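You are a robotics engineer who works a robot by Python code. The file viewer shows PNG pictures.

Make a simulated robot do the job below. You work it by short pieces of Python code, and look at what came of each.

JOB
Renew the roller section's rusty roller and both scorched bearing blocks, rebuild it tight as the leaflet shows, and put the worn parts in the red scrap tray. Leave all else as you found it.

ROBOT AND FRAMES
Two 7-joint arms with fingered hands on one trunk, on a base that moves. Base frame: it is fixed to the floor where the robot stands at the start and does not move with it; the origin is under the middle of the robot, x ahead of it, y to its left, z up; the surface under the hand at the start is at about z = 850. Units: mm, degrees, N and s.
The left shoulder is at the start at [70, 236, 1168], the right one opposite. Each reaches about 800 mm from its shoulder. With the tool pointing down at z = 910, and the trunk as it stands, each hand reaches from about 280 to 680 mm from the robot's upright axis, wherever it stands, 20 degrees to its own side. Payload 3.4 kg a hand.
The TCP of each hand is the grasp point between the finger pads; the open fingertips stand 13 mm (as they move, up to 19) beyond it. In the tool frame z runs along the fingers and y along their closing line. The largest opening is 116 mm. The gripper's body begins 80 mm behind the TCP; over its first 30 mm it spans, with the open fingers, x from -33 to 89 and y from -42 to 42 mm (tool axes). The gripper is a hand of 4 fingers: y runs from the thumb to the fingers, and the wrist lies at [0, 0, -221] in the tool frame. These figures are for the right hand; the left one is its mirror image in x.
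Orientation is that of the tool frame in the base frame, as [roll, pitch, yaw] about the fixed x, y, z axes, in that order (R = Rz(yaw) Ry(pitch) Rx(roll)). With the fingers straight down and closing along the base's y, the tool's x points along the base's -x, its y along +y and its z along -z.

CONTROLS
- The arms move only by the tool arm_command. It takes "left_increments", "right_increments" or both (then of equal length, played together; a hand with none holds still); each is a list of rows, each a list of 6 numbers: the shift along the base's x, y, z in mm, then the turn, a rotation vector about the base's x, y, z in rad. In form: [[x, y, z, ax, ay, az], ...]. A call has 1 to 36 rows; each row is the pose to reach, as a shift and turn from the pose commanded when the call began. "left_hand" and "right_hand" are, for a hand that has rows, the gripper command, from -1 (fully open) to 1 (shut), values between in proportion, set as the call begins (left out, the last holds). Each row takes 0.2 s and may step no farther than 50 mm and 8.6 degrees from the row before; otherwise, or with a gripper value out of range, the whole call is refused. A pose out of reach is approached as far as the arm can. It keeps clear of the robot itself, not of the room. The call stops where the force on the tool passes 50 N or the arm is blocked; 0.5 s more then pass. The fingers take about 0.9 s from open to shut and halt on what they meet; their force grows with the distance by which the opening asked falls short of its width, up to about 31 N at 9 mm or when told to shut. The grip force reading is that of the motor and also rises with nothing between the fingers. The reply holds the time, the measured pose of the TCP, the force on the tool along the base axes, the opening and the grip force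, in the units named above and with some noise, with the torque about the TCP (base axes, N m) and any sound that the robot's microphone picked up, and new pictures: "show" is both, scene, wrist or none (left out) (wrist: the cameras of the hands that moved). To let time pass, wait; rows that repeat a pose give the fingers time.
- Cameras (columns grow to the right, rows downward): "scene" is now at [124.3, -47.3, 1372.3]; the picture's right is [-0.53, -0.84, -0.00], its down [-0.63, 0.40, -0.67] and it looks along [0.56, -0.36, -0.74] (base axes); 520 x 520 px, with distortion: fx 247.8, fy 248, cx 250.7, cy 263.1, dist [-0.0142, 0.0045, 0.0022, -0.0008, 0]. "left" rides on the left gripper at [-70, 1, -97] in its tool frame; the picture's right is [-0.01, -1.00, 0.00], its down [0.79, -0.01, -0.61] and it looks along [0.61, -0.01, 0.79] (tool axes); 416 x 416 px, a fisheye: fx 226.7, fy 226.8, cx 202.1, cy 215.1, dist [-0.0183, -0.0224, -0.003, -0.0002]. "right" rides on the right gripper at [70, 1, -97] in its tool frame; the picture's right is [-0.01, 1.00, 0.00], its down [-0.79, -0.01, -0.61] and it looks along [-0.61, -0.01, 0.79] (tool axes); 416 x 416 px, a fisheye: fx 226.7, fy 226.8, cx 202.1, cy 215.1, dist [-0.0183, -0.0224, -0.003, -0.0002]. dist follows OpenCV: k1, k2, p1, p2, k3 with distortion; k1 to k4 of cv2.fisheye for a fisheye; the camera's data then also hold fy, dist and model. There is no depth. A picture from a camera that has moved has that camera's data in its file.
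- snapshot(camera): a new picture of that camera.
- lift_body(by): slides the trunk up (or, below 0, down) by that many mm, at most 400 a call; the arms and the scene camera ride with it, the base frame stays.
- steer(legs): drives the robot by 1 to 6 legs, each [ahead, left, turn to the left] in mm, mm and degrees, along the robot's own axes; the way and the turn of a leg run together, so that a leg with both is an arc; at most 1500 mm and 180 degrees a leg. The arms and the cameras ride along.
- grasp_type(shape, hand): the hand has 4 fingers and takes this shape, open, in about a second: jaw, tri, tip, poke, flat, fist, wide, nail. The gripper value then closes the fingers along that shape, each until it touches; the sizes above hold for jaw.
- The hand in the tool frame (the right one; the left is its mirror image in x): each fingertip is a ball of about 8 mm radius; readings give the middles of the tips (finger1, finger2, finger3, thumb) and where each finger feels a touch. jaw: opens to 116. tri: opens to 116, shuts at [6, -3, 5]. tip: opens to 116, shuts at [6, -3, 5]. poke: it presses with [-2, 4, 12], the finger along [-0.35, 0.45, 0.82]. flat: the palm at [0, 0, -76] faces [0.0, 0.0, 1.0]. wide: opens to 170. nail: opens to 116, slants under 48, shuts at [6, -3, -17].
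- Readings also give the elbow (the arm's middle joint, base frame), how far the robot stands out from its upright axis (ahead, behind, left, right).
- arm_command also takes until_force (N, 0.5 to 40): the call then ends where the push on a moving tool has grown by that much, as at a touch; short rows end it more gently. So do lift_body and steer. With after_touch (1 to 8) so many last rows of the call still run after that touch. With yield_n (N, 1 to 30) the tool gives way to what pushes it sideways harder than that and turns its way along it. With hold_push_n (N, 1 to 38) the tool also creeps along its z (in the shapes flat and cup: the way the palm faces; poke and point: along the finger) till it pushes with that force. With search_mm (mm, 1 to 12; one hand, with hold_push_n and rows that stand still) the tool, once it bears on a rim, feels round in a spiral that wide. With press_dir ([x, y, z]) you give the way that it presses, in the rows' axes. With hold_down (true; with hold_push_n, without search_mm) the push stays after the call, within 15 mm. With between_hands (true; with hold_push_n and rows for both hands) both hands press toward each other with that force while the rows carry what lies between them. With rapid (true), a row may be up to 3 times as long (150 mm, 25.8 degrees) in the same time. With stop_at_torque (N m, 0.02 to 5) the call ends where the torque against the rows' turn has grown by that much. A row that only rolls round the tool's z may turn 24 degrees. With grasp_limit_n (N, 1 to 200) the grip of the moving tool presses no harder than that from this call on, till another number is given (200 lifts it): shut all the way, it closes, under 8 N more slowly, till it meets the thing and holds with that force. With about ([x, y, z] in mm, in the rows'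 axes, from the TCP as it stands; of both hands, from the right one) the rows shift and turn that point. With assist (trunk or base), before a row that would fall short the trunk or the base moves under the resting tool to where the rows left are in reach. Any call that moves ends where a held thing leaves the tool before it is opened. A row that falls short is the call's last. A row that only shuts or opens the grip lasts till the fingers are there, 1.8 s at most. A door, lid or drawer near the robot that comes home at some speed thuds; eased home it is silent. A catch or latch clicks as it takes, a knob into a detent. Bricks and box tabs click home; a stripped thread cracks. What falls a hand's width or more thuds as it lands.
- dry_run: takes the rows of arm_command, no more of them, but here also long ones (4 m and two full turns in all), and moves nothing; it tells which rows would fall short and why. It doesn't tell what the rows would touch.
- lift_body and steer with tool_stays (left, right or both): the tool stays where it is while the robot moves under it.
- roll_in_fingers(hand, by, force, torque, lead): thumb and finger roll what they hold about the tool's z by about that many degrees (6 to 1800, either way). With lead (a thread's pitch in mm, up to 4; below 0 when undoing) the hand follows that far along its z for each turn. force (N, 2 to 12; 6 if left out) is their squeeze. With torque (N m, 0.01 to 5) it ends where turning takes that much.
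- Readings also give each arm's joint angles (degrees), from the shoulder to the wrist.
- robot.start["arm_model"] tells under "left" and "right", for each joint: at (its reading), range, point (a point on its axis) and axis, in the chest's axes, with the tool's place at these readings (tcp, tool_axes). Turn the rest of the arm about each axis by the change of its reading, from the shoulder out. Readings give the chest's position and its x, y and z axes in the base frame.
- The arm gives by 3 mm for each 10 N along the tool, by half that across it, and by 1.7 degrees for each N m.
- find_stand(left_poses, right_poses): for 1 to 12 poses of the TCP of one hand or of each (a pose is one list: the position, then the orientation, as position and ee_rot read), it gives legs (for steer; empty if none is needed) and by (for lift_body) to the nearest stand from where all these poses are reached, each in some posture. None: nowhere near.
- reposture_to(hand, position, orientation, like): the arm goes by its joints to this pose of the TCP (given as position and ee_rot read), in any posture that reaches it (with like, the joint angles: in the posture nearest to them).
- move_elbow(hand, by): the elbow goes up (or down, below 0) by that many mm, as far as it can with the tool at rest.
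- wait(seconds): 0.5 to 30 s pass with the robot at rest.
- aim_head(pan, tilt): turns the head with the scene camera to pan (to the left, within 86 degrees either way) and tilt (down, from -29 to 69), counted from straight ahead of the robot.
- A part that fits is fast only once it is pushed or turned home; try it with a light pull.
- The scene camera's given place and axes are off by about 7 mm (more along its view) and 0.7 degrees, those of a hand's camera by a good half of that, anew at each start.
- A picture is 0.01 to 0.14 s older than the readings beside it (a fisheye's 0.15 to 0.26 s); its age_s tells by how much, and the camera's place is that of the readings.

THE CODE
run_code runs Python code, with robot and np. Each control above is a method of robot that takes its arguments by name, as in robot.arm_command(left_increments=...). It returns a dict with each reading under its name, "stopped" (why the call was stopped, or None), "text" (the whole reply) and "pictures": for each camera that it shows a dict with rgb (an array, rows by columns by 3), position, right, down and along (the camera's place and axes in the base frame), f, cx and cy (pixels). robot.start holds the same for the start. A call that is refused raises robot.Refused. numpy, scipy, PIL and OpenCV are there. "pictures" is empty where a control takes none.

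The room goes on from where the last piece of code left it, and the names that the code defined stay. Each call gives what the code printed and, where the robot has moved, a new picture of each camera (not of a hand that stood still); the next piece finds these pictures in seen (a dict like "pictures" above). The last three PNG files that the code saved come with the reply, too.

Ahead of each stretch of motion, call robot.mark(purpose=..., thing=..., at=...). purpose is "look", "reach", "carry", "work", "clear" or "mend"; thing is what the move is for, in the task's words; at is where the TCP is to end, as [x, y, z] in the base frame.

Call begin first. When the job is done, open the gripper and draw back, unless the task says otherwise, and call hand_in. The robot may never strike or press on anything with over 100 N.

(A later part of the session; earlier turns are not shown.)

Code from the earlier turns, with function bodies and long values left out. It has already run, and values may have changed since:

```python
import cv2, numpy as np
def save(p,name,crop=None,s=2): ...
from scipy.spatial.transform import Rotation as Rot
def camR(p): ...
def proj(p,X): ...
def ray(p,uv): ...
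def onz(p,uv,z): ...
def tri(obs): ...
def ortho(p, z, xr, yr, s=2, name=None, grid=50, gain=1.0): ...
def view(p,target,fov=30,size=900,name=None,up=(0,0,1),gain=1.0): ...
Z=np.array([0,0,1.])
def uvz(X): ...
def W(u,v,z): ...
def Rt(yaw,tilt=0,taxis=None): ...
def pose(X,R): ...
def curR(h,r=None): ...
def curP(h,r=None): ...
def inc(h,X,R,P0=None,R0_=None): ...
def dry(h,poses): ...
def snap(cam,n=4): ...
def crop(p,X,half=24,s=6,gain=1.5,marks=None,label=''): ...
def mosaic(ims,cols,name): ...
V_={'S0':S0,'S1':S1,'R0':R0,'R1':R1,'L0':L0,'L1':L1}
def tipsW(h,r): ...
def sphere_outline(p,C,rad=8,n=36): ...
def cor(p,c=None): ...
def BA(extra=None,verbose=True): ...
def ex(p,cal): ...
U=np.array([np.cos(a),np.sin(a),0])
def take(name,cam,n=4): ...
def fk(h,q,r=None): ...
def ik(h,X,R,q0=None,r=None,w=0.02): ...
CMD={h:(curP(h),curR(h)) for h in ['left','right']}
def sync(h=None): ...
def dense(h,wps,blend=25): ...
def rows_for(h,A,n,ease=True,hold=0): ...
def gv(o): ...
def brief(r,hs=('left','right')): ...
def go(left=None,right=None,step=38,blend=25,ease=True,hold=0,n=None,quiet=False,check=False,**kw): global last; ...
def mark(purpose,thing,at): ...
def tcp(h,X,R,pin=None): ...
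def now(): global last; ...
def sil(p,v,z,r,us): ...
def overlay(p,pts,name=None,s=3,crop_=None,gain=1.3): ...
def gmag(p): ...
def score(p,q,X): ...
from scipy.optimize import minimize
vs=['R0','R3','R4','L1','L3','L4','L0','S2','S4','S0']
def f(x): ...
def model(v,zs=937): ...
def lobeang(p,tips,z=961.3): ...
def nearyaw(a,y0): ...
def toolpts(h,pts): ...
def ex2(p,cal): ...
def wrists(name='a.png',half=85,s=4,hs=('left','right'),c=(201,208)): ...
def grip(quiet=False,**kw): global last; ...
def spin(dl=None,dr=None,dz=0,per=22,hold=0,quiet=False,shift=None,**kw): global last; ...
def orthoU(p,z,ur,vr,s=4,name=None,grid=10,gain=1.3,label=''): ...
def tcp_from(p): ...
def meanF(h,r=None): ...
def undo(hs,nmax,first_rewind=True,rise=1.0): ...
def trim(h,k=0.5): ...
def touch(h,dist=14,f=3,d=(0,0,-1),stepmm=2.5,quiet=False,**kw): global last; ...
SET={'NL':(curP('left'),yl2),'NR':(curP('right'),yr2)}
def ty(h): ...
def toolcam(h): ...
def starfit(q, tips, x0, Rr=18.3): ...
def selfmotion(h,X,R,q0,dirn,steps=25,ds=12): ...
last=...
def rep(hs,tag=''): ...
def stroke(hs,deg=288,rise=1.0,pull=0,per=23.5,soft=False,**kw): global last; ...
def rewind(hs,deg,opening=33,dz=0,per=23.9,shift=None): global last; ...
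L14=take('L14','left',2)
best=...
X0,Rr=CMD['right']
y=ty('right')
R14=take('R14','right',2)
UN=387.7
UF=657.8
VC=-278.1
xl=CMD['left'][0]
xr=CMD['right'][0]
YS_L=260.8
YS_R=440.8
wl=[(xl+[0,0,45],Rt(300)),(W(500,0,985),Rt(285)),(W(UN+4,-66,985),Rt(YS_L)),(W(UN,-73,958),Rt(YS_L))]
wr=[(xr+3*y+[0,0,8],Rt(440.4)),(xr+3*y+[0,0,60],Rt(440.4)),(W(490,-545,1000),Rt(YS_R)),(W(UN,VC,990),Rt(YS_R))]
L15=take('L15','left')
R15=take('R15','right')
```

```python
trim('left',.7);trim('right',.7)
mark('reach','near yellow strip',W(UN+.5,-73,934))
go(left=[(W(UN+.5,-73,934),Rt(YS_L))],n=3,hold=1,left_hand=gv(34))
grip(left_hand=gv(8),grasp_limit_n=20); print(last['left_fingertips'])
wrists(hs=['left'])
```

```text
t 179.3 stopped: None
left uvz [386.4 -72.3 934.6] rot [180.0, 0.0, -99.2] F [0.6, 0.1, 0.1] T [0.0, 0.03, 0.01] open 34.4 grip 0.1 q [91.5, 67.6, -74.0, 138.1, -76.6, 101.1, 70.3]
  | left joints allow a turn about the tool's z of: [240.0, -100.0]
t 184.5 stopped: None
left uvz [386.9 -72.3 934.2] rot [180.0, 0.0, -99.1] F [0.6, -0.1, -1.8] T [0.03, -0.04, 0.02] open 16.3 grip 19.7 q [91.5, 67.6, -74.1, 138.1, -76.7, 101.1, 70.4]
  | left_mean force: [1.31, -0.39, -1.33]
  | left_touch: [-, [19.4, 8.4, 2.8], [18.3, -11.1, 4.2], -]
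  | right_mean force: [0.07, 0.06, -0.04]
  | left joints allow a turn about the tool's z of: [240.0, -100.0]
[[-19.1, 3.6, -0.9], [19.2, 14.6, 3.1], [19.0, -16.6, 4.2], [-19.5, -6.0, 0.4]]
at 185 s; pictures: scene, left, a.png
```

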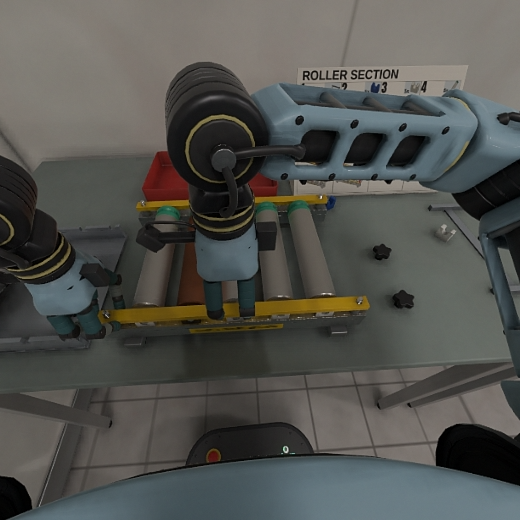

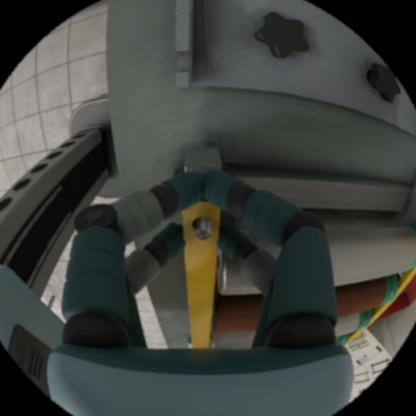

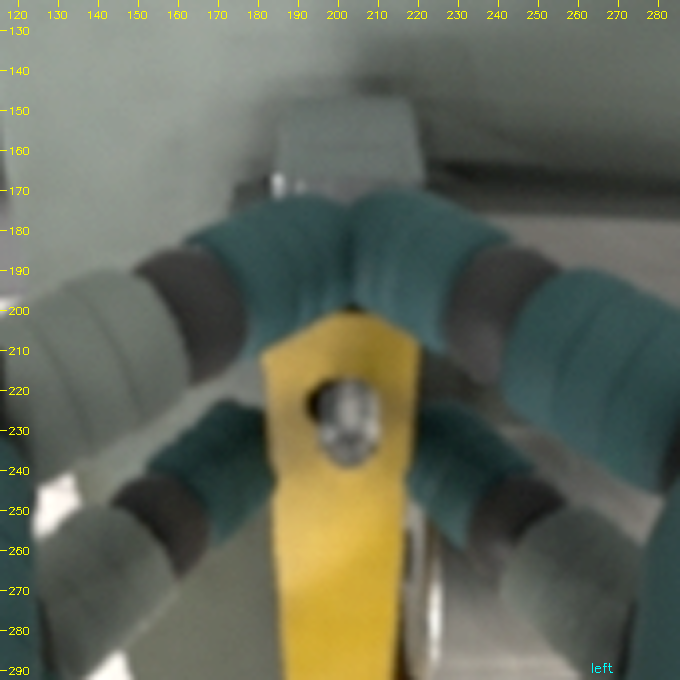

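```python
def about_u(X,R,piv,deg):
    Q_=Rot.from_rotvec(U*np.radians(deg)); return piv+Q_.apply(np.array(X)-piv),Q_*R
pivR=W(UN,-477.8,924); TH=5.0
XL0,RL0=CMD['left']
mark('work','near yellow strip',about_u(XL0,RL0,pivR,TH)[0])
go(left=[about_u(XL0,RL0,pivR,d) for d in (1,2,3,4,TH)],n=7,blend=0,hold=2)
print(last['left_fingertips'])
S16=take('S16','scene',2);R16=take('R16','right',2)
wrists(hs=['left'])
```

```text
t 186.6 stopped: None
left uvz [387.8 -74.9 969.5] rot [180.0, 4.8, -99.1] F [-0.2, 0.1, -1.6] T [0.03, 0.03, -0.01] open 16.3 grip 19.7 q [94.1, 61.6, -71.5, 135.7, -73.9, 108.6, 74.8]
  | left_mean force: [0.19, -0.06, -1.08]
  | left_touch: [-, [19.4, 8.9, 2.5], [18.8, -10.8, 3.3], -]
  | right_mean force: [0.07, 0.21, 0.27]
  | left joints allow a turn about the tool's z of: [240.0, -100.0]
[[-19.1, 3.6, -0.9], [19.2, 14.6, 3.1], [19.0, -14.9, 4.2], [-19.5, -6.0, 0.4]]
at 187 s; pictures: scene, left, a.png
```

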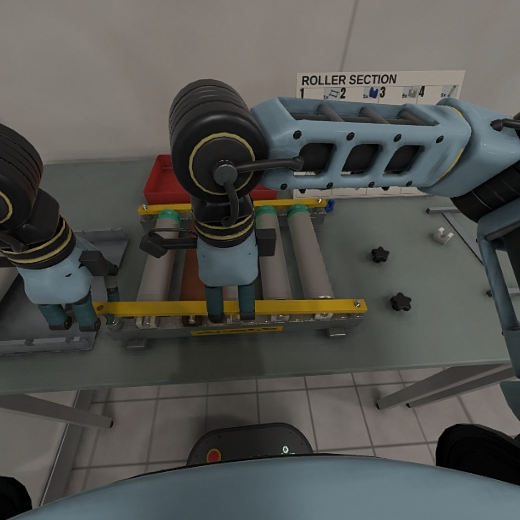

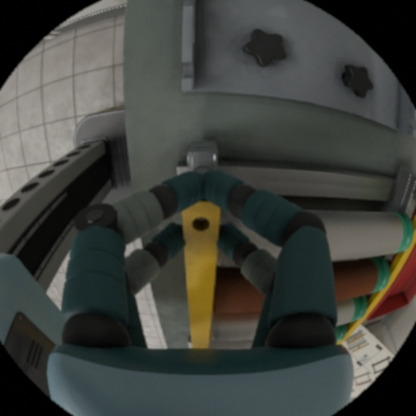

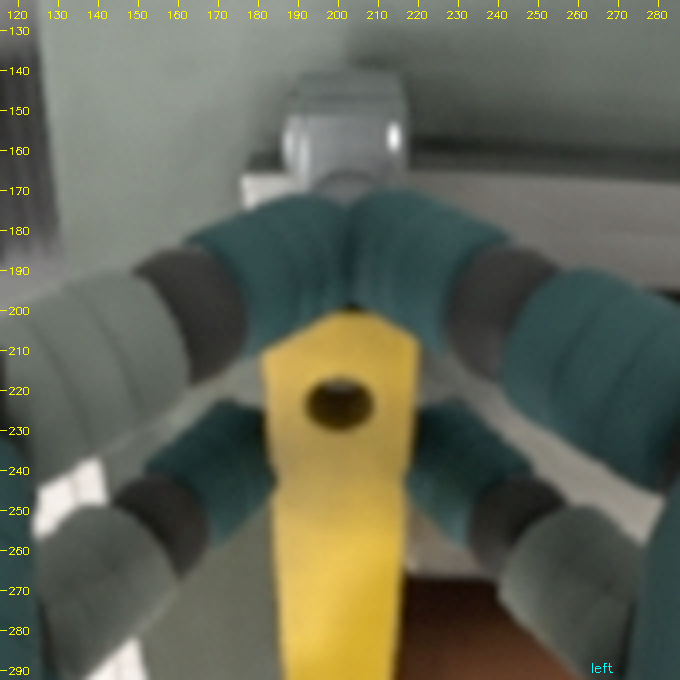

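```python
XG,RG=about_u(W(UN+.3,VC,933.5),Rt(YS_R),pivR,TH)
mark('reach','near yellow strip',XG)
go(right=[(XG+RG.apply([0,0,-14]),RG),(XG,RG)],n=4,blend=6,hold=1,right_hand=gv(34))
grip(right_hand=gv(8),grasp_limit_n=20); print(last['right_fingertips'])
wrists()
```

```text
!! off by 3.2 right
t 188.6 stopped: None
right uvz [ 388.8 -281.4  953.5] rot [180.0, -4.7, 80.7] F [-0.3, -0.1, -0.1] T [0.0, -0.03, 0.01] open 34.6 grip 0.1 q [99.0, 24.2, -81.7, 120.6, -77.6, 91.3, -80.7]
  | left_touch: [-, [19.0, 8.7, 2.5], [18.6, -10.7, 3.7], -]
  | right joints allow a turn about the tool's z of: [310.0, -90.0]
t 189.8 stopped: None
right uvz [ 388.4 -281.1  951.3] rot [180.0, -4.7, 80.7] F [-2.6, 1.0, 0.7] T [-0.03, 0.0, 0.02] open 22.2 grip 19.5 q [98.9, 24.2, -81.8, 120.7, -77.7, 91.3, -80.7]
  | left_mean force: [0.82, -0.39, -0.36]
  | left_touch: [-, [19.0, 9.1, 2.2], [19.3, -11.5, 4.2], -]
  | right_mean force: [-1.74, 0.3, 0.02]
  | right_touch: [[18.5, 9.1, 3.4], [-18.5, 9.2, 3.3], [-20.0, -11.1, 4.9], [18.0, -10.2, 3.1]]
  | right joints allow a turn about the tool's z of: [310.0, -90.0]
[[19.3, 13.6, 3.0], [-19.4, 13.8, 3.3], [-19.6, -16.3, 4.1], [18.7, -15.9, 3.5]]
at 190 s; pictures: scene, right, a.png
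```

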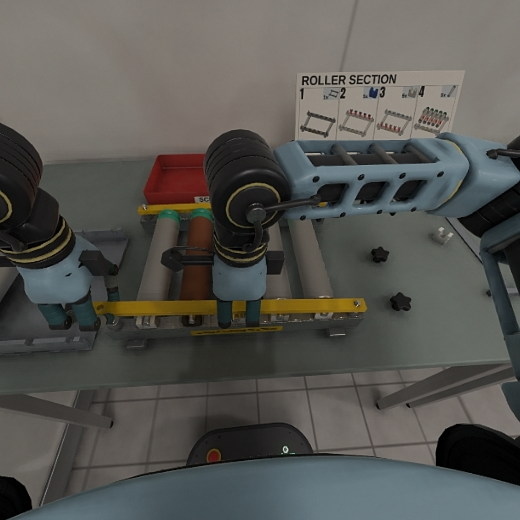

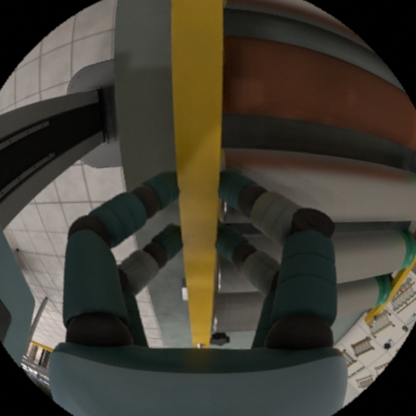

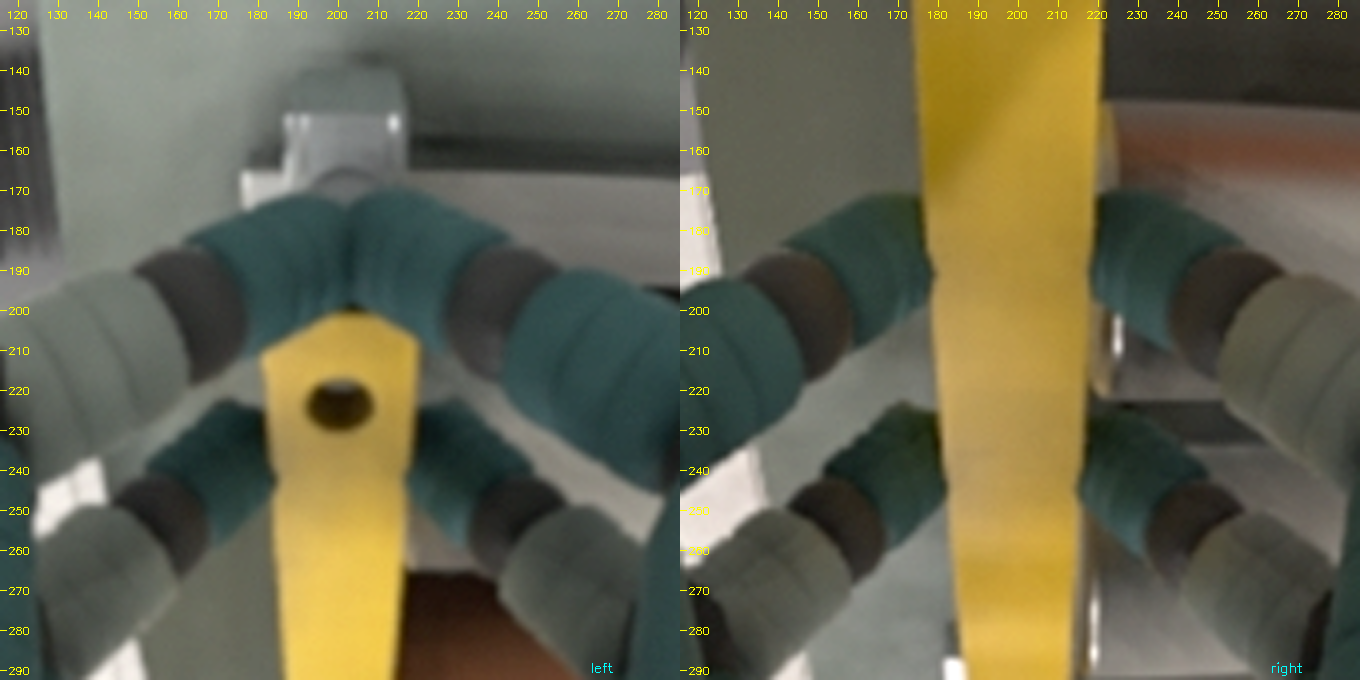

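```python
mark('clear','near yellow strip',W(UN,-45,1000))
xl,Rl=CMD['left']
GN=(CMD['right'][0].copy(),CMD['right'][1])
go(left=[(xl,Rl)],n=2,left_hand=gv(44),quiet=True)
pivL=about_u(W(UN,-77.7,929),Rt(0),pivR,TH)[0]
XR0,RR0=CMD['right']
lev=[about_u(XR0,RR0,pivL,-d) for d in (1,2,3,4,TH)]
mark('carry','near yellow strip',W(525,-890,872))
go(left=[(xl+W(0,25,30),Rt(YS_L))],right=lev,n=6,blend=0,hold=1)
LEVN=CMD['right'][0].copy(); print(uvz(LEVN))
wr=[(LEVN+[0,0,28],Rt(440.8)),(W(470,-520,1005),Rt(410)),(W(525,-820,990),Rt(356)),(W(525,-888,935),Rt(350.8)),(W(525,-888,888),Rt(350.8))]
wl=[(W(480,-40,1000),Rt(YS_L)),(W(560,-73,1000),Rt(YS_L))]
go(left=wl,right=wr,check=True)
```

```text
t 193.1 stopped: None
left uvz [ 388.4  -49.8 1000.6] rot [179.7, 0.0, -99.3] F [0.9, 1.2, -1.0] T [0.0, 0.01, -0.02] open 43.9 grip 0.1 q [95.4, 68.9, -66.5, 133.1, -67.9, 109.2, 67.0]
right uvz [ 388.7 -282.9  968.1] rot [179.8, 0.0, 80.6] F [-0.1, 0.2, -2.2] T [-0.03, 0.03, -0.03] open 22.1 grip 19.7 q [101.9, 20.3, -81.2, 116.7, -74.4, 96.2, -80.1]
  | right_touch: [[19.0, 8.1, 2.8], [-19.2, 10.5, 2.5], [-19.3, -9.3, 4.0], [18.2, -10.9, 2.4]]
  | left joints allow a turn about the tool's z of: [240.0, -100.0]
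  | right joints allow a turn about the tool's z of: [300.0, -90.0]
[ 388.  -280.1  968.4]
21 rows: ['every row is in reach']
at 193 s; pictures: scene, right, left
```

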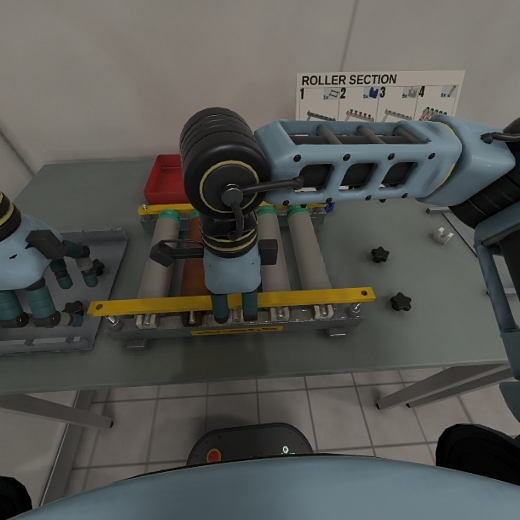

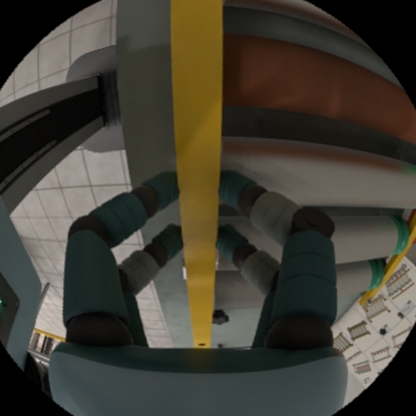

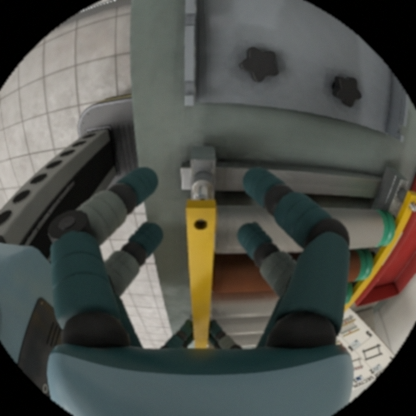

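```python
S17=take('S17','scene',3);L17=take('L17','left',3);R17=take('R17','right',3)
wr=[(LEVN+W(0,-15,14),Rt(440.8)),(W(470,-520,990),Rt(412)),(W(525,-820,980),Rt(356)),(W(525,-888,935),Rt(350.8)),(W(525,-888,890),Rt(350.8))]
wl=[(W(395,-10,1020),Rt(YS_L)),(W(480,-25,1020),Rt(YS_L)),(W(558,-73,1000),Rt(YS_L))]
go(left=wl,right=wr,step=36)
S18=take('S18','scene',3);R18=take('R18','right',3);L18=take('L18','left',3)
mosaic([orthoU(R18,863,(380,760),(-950,-750),2.5,grid=50,label='R'),orthoU(R18,890,(380,760),(-950,-750),2.5,grid=50,label='R890')],2,'a.png')
```

```text
!! off by 5.4 right
t 198.7 stopped: None
left uvz [ 559.   -72.8 1001.5] rot [179.9, 0.2, -99.1] F [-1.3, 0.7, 0.1] T [0.0, 0.02, 0.02] open 43.9 grip 0.0 q [102.8, 45.0, -84.4, 93.0, -80.0, 104.2, 48.2]
right uvz [ 525.2 -891.3  894.3] rot [179.8, 0.1, -9.3] F [0.0, 0.8, -1.9] T [0.0, 0.06, 0.0] open 22.1 grip 20.4 q [87.7, 78.3, -82.2, 62.1, -93.1, 94.5, -104.9]
  | right_touch: [[19.4, 9.3, 3.4], [-19.2, 9.9, 3.0], [-18.6, -10.7, 2.8], [18.2, -10.9, 3.8]]
  | left joints allow a turn about the tool's z of: [220.0, -120.0]
  | right joints allow a turn about the tool's z of: [270.0, -60.0]
at 199 s; pictures: scene, right, left, a.png
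```

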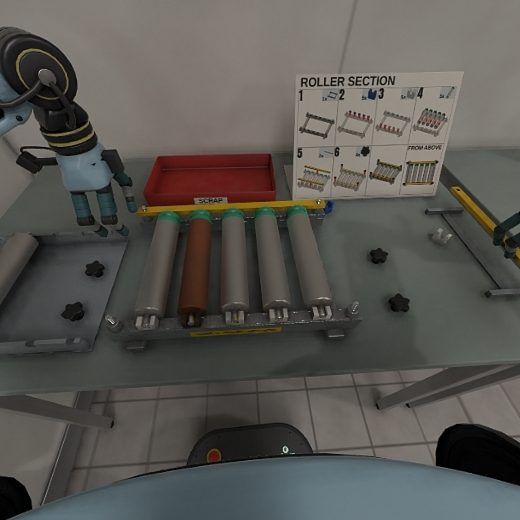

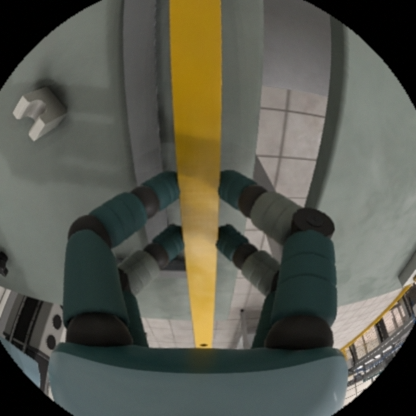

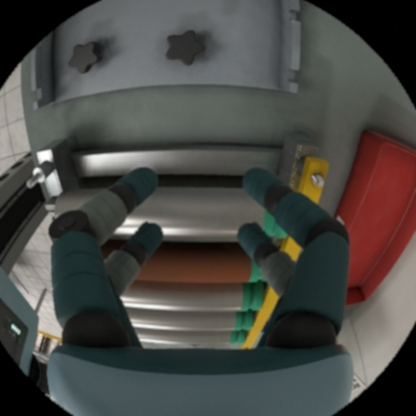

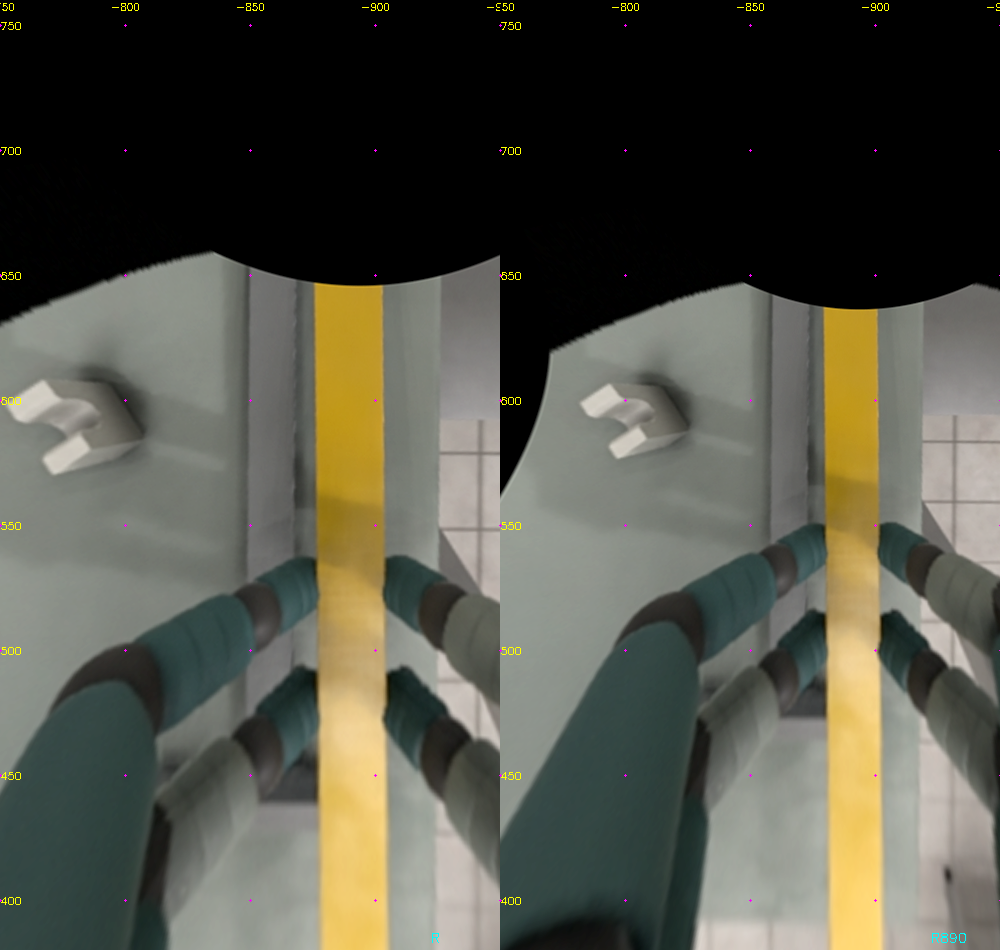

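```python
trim('right',.8)
go(right=[(W(525,-887,880),Rt(350.8))],n=2,ease=False,quiet=True)
touch('right',14,3,stepmm=3)
SET['stripN']=(curP('right').copy(),350.8)
R19=take('R19','right',2)
mark('clear','near yellow strip',curP('right')+[0,0,60])
go(right=[(CMD['right'][0]-[0,0,.5],CMD['right'][1])],hold=1,right_hand=gv(38))
wrists(hs=['right'])
# chest outline: how near may the robot come to the bench?
save(R15,'b.png',(0,150,150,416),4); save(L15,'c.png',(0,150,150,416),4)
```

```text
t 201.0 stopped: stopped in row 5 (right hand): the force on the tool changed by as much as was asked; the commanded pose now lies on the row's line, as far along as the tool got
right uvz [ 527.4 -884.3  870.6] rot [179.8, 0.1, -9.3] F [0.2, -0.2, -0.9] T [-0.01, 0.03, -0.03] open 22.1 grip 19.5 q [84.5, 78.7, -83.0, 63.7, -91.8, 90.9, -103.6]
  | right_touch: [[19.0, 8.9, 3.5], [-19.3, 9.6, 2.9], [-18.9, -9.6, 2.9], [17.9, -11.4, 3.0]]
  | right joints allow a turn about the tool's z of: [270.0, -60.0]
  | stopped in row 5 (right hand): the force on the tool changed by as much as was asked; the commanded pose now lies on the row's line, as far along as the tool got
t 202.2 stopped: None
right uvz [ 527.5 -884.3  870.4] rot [179.8, 0.0, -9.3] F [0.2, 0.0, 0.6] T [-0.01, -0.02, 0.01] open 39.0 grip 0.0 q [84.4, 78.7, -83.0, 63.5, -91.8, 90.7, -103.7]
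  | right joints allow a turn about the tool's z of: [270.0, -60.0]
at 202 s; pictures: scene, right, a.png, b.png, c.png
```

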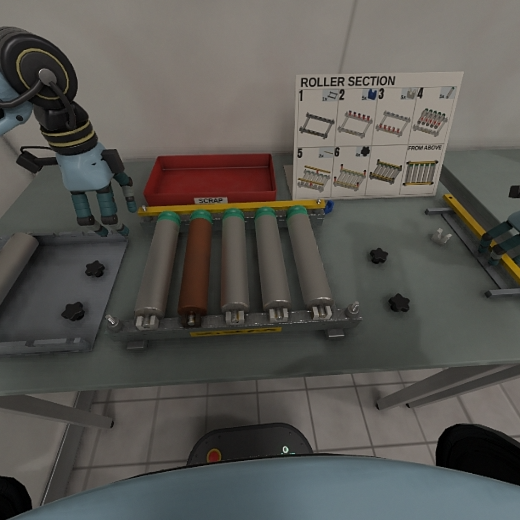

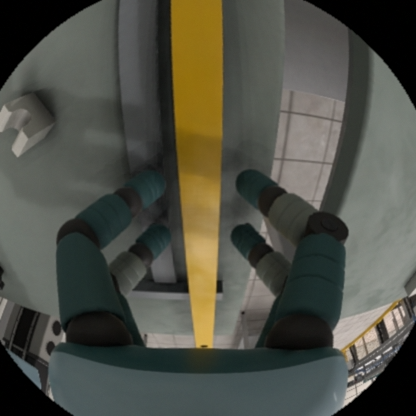

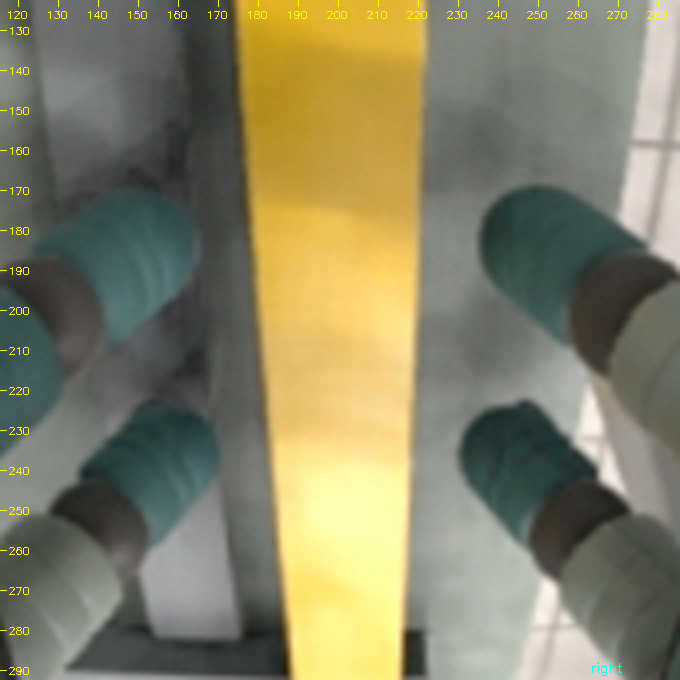

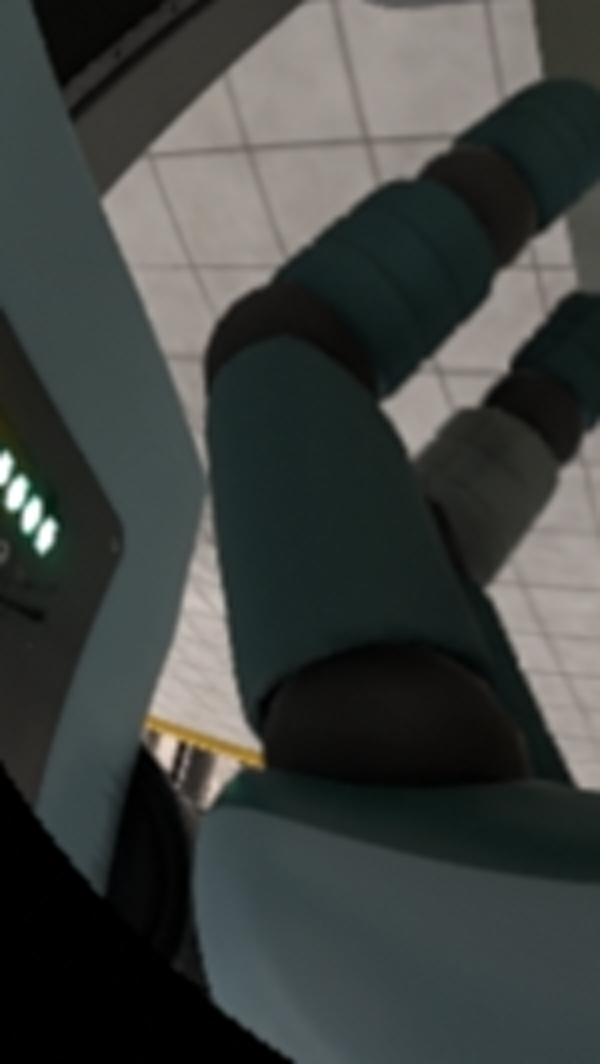

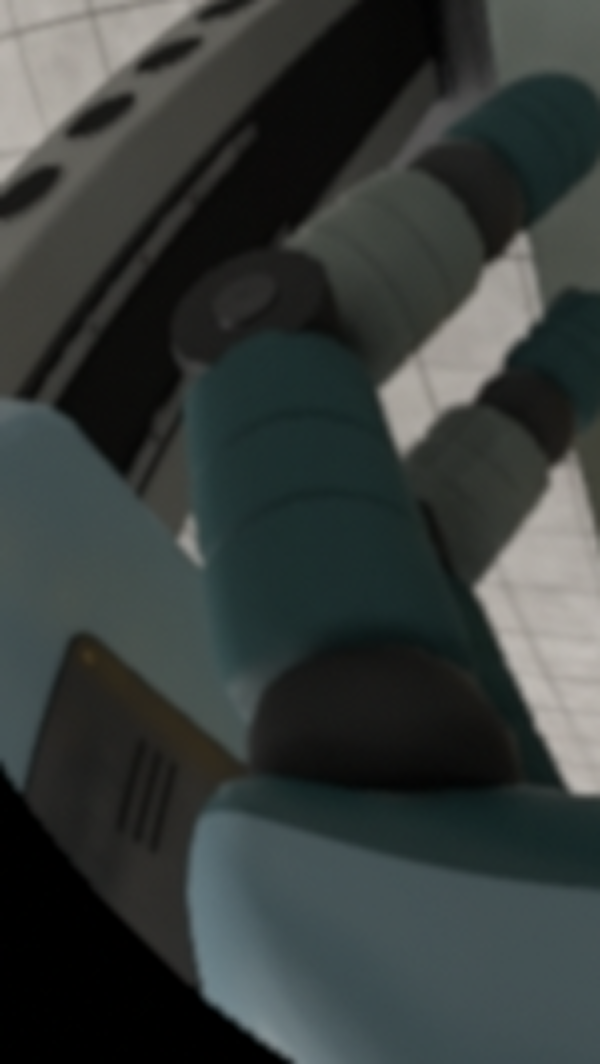

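```python
cp=np.array([26.7,-296.6,1080.]); cx=np.array([.991,-.134,0]); cy=np.array([.134,.991,0])
def rel(p,uv,mir=False):
    q=cor(p); o=q['position']-cp; r=ray(q,uv); M=np.array([cx,cy*(-1 if mir else 1),Z]); return M@o,M@r
def tri2(L):
    A=np.zeros((3,3));b=np.zeros(3)
    for o,r in L: M=np.eye(3)-np.outer(r,r); A+=M; b+=M@o
    return np.linalg.solve(A,b).round(0)
print('lower front corner (chest frame)',tri2([rel(R15,(51,271)),rel(L15,(13,252),True)]))
print('panel corner',tri2([rel(R15,(30,286)),rel(L15,(20,308),True)]))
print(last['chest position'],last['robot x, y, heading'],uvz(last['robot x, y, heading']),last['stands out'])
print([uvz(onz(cor(S18),uv,850)) for uv in [(100,389),(250,382),(400,376)]])
print('tray',[uvz(onz(cor(S18),uv,z)) for uv,z in [((144,194),900),((276,191),900),((157,155),900),((272,154),900),((277,205),850)]])
mosaic([orthoU(V_[v],900,(700,980),(-450,-20),1.6,grid=50,label=v) for v in ['S18','S0','L13','R13']],2,'a.png')
```

```text
lower front corner (chest frame) [ 100. -133. -152.]
panel corner [116. -96. -99.]
[27.4, -297.5, 1095.4] [26.7, -295.7, -7.8] [  73.6 -287.6   -7.8] [556.0, 263.0, 475.0, 670.0]
[array([304.9, -48.7, 850. ]), array([ 299.4, -297.9,  850. ]), array([ 291.3, -554.3,  850. ])]
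tray [array([761.7, -47.9, 900. ]), array([ 749.9, -396. ,  900. ]), array([960.4, -48.5, 900. ]), array([ 940.3, -408.1,  900. ]), array([ 753.5, -403.2,  850. ])]
at 202 s; pictures: a.png
```

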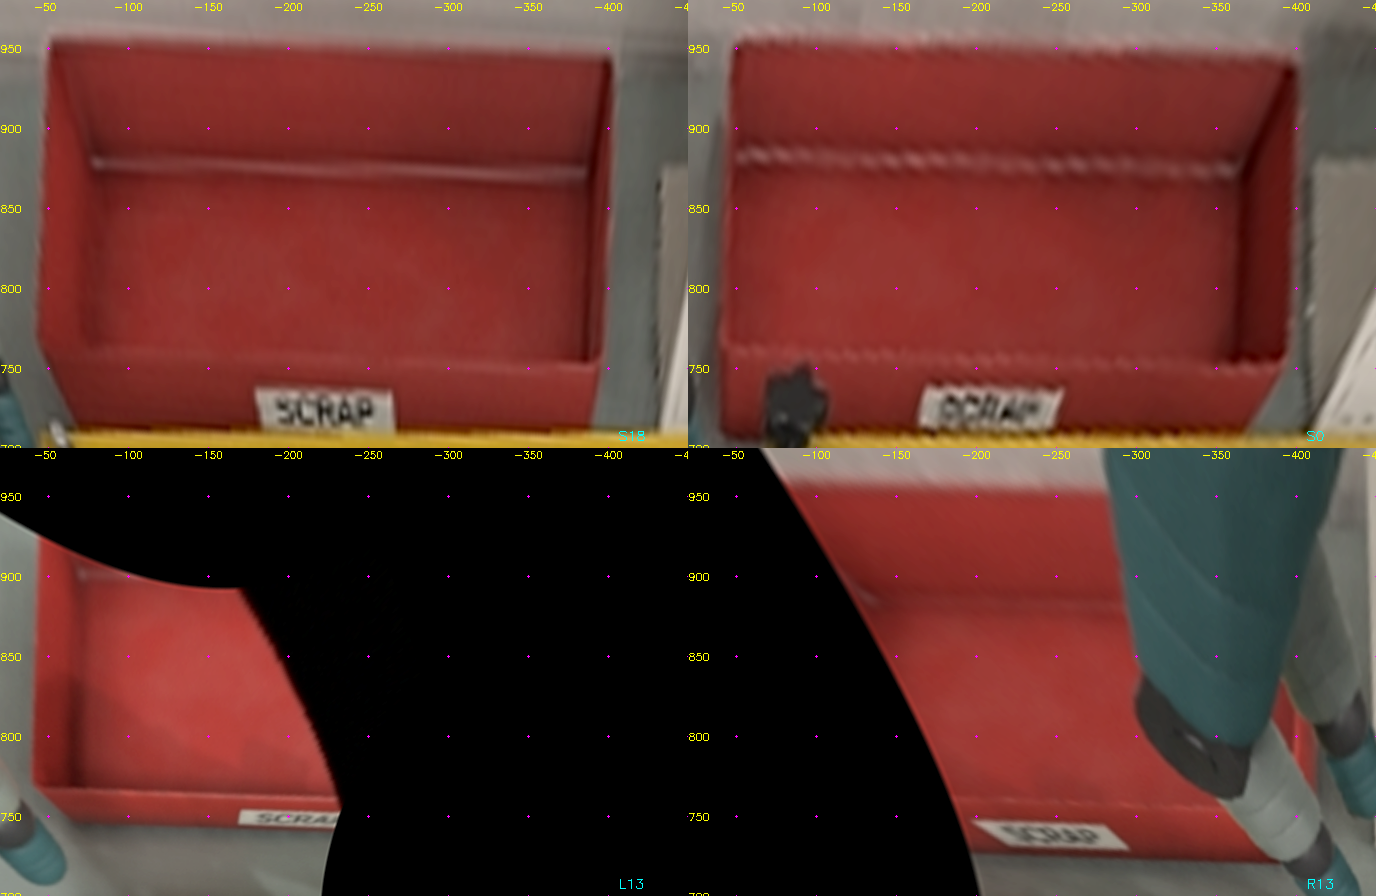

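```python
xr=CMD['right'][0]
wr=[(xr+[0,0,50],Rt(350.8)),(W(545,-720,1000),Rt(375)),(W(558,-281,1000),Rt(440.8))]
mark('reach','far yellow strip',W(UF,VC,1000))
go(right=wr,step=44,right_hand=gv(44),quiet=True)
def drive(legs,**kw):
    global last
    b0=np.array(last['robot x, y, heading']); last=robot.steer(legs=legs,**kw); b1=np.array(last['robot x, y, heading'])
    Q_=Rot.from_euler('z',b1[2]-b0[2],degrees=True)
    for h in CMD:
        if kw.get('tool_stays') in (h,'both'): continue
        X,R=CMD[h]; CMD[h]=(np.r_[b1[:2],0]+Q_.apply(X-np.r_[b0[:2],0]),Q_*R)
    brief(last); print('base',b1,uvz(b1),{h:uvz(CMD[h][0]) for h in CMD})
drive([[100,0,0]])
L20=take('L20','left');R20=take('R20','right');S20=take('S20','scene')
mosaic([orthoU(L20,934,(610,710),(-150,-40),5,label='L'),orthoU(R20,934,(610,710),(-340,-230),5,label='R')],2,'a.png')
```

```text
!! off by 4.8 right
t 208.7 stopped: None
left uvz [658.7 -68.5 999.9] rot [179.6, 0.2, -99.3] F [-0.1, -1.2, -0.4] T [0.0, 0.02, 0.0] open 43.9 grip 0.0 q [102.9, 45.0, -84.4, 93.0, -79.9, 104.3, 48.2]
right uvz [ 653.9 -281.1  999.1] rot [-180.0, 0.0, 80.5] F [0.2, 0.9, 0.0] T [-0.02, 0.0, -0.01] open 45.0 grip 0.1 q [102.0, 12.7, -82.8, 77.7, -80.6, 101.9, -111.7]
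base [ 122.3 -312.8   -7.8] [ 170.7 -289.2   -7.8] {'left': array([ 655.1,  -74.6, 1000. ]), 'right': array([ 655.1, -282.6, 1000. ])}
at 209 s; pictures: scene, right, left, a.png
```

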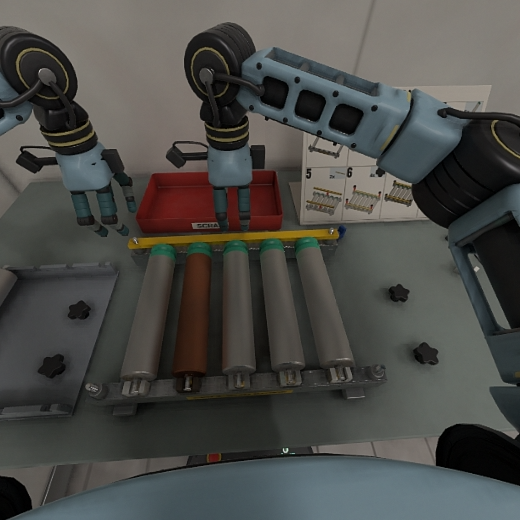

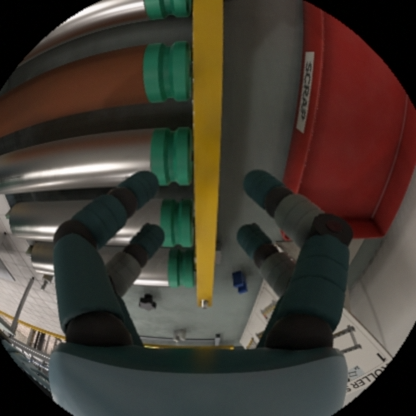

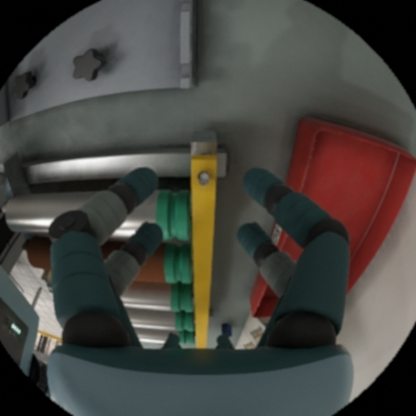

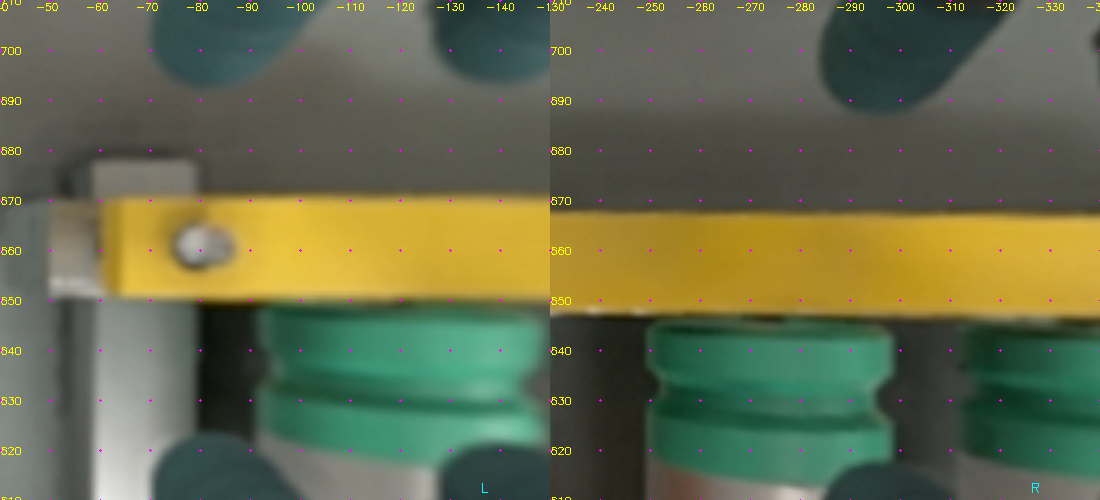

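```python
def rebase(p):
    h=p['cam']; X,Rr=tcp_from(p); CMD[h]=(X,CMD[h][1]); return uvz(X)
print(rebase(L20),rebase(R20))
CMD['left']=(CMD['left'][0],Rt(YS_L)); CMD['right']=(CMD['right'][0],Rt(YS_R))
mark('reach','far yellow strip',W(660.5,-73,933.5))
go(left=[(W(660.5,-73,950),Rt(YS_L)),(W(660.5,-73,933.5),Rt(YS_L))],n=5,blend=8,hold=1,left_hand=gv(34))
wrists('b.png',hs=['left'])
grip(left_hand=gv(8),grasp_limit_n=20); print(last['left_fingertips'])
wrists(hs=['left'])
```

```text
[658.9 -69.5 999.3] [ 653.5 -282.   999.9]
t 210.9 stopped: None
left uvz [659.6 -73.6 935.1] rot [179.7, 0.2, -99.3] F [-0.3, 0.5, -0.8] T [-0.01, 0.02, 0.0] open 34.7 grip 0.1 q [96.3, 46.2, -87.1, 96.3, -84.9, 97.0, 49.1]
  | left joints allow a turn about the tool's z of: [220.0, -120.0]
t 216.0 stopped: None
left uvz [659.6 -73.8 935. ] rot [179.7, 0.3, -99.3] F [-0.4, -0.3, -0.7] T [0.0, 0.02, 0.02] open 13.8 grip 20.1 q [96.3, 46.1, -87.2, 96.4, -84.9, 97.0, 49.2]
  | left_mean force: [-0.57, 0.06, -0.97]
  | left_touch: [-, [18.4, 9.9, 3.8], [19.6, -10.4, 3.7], -]
  | right_mean force: [-0.02, 0.01, -0.02]
  | left joints allow a turn about the tool's z of: [220.0, -120.0]
[[-19.2, 3.8, -0.2], [18.4, 15.1, 4.5], [18.8, -14.1, 4.3], [-19.8, -6.5, 1.6]]
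at 216 s; pictures: scene, left, b.png, a.png
```

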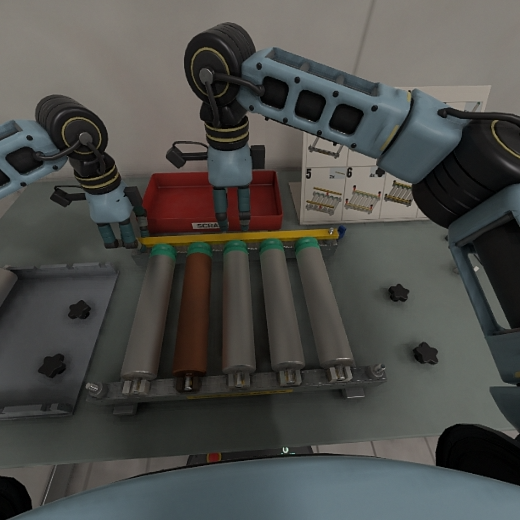

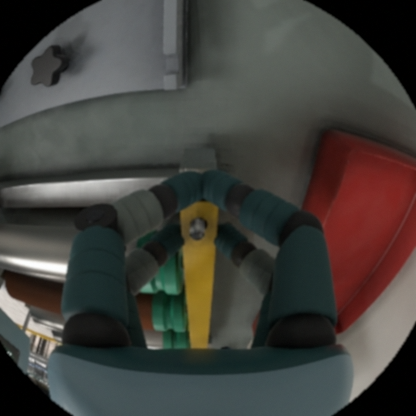

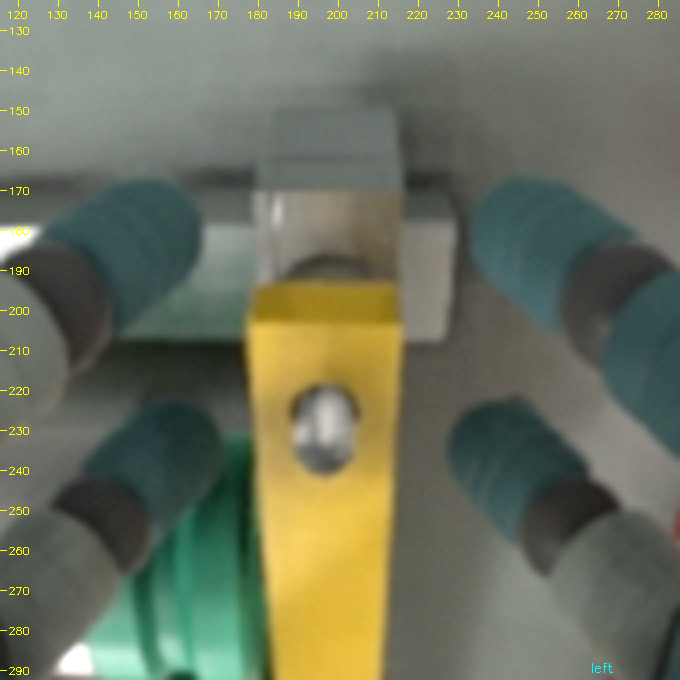

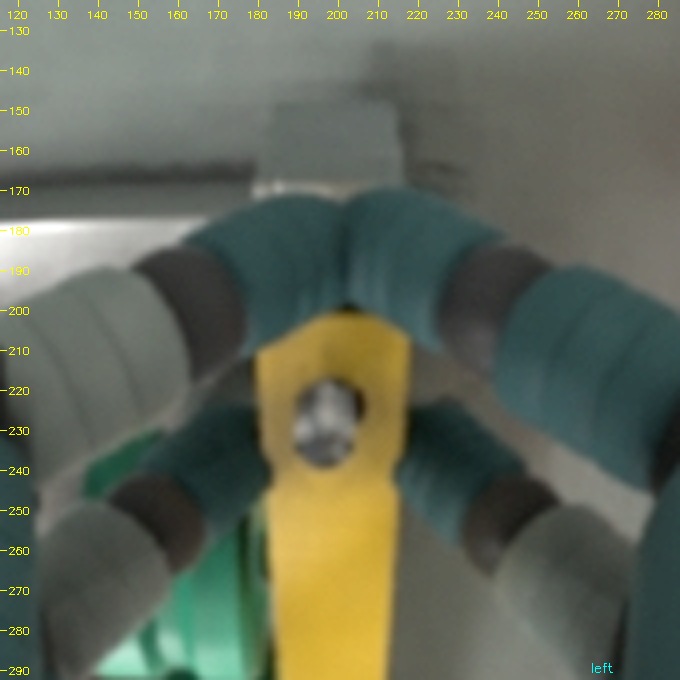

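```python
pivR=W(UF,-479,924)
XL0,RL0=CMD['left']
XG,RG=about_u(W(657.5,VC,933.5),Rt(YS_R),pivR,TH)
mark('work','far yellow strip',about_u(XL0,RL0,pivR,TH)[0])
go(left=[about_u(XL0,RL0,pivR,d) for d in (1,2,3,4,TH)],right=[(XG+RG.apply([0,0,-22]),RG)],n=7,blend=0,right_hand=gv(36))
mark('reach','far yellow strip',XG)
go(right=[(XG,RG)],n=3,hold=1,quiet=True)
wrists('b.png')
grip(right_hand=gv(8),grasp_limit_n=20); print(last['right_fingertips'])
wrists()
```

```text
t 218.1 stopped: None
left uvz [659.2 -77.1 969.4] rot [179.9, 4.9, -99.3] F [0.5, 3.2, -1.3] T [0.02, 0.01, -0.01] open 13.8 grip 20.2 q [100.6, 42.2, -86.7, 94.5, -84.6, 103.7, 51.1]
right uvz [ 656.5 -279.4  973.6] rot [179.9, -4.9, 80.7] F [0.0, 1.0, -1.2] T [0.01, -0.01, -0.02] open 35.2 grip 0.0 q [98.0, 16.8, -82.5, 82.3, -82.1, 95.8, -111.7]
  | left_touch: [-, [19.3, 10.1, 4.1], [18.9, -9.8, 4.1], -]
  | left joints allow a turn about the tool's z of: [220.0, -120.0]
  | right joints allow a turn about the tool's z of: [290.0, -60.0]
t 221.4 stopped: None
right uvz [ 656.8 -278.5  951.6] rot [-180.0, -4.8, 80.8] F [-2.7, -3.5, 5.3] T [-0.03, 0.15, 0.12] open 16.4 grip 20.4 q [96.0, 16.8, -83.8, 82.8, -83.5, 94.0, -111.8]
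  | left_mean force: [0.96, 3.55, -1.06]
  | left_touch: [-, [18.7, 9.6, 4.2], [19.4, -9.8, 4.4], -]
  | right_mean force: [-2.81, -2.75, 7.37]
  | right_touch: [[18.7, 11.1, 3.9], [-19.1, 10.9, 4.8], [-17.0, -10.5, 6.6], [18.6, -9.1, 4.4]]
  | right joints allow a turn about the tool's z of: [290.0, -60.0]
[[19.0, 16.2, 3.7], [-18.2, 15.3, 4.1], [-19.0, -14.3, 4.3], [18.7, -14.1, 3.2]]
at 222 s; pictures: scene, right, left, b.png, a.png
```

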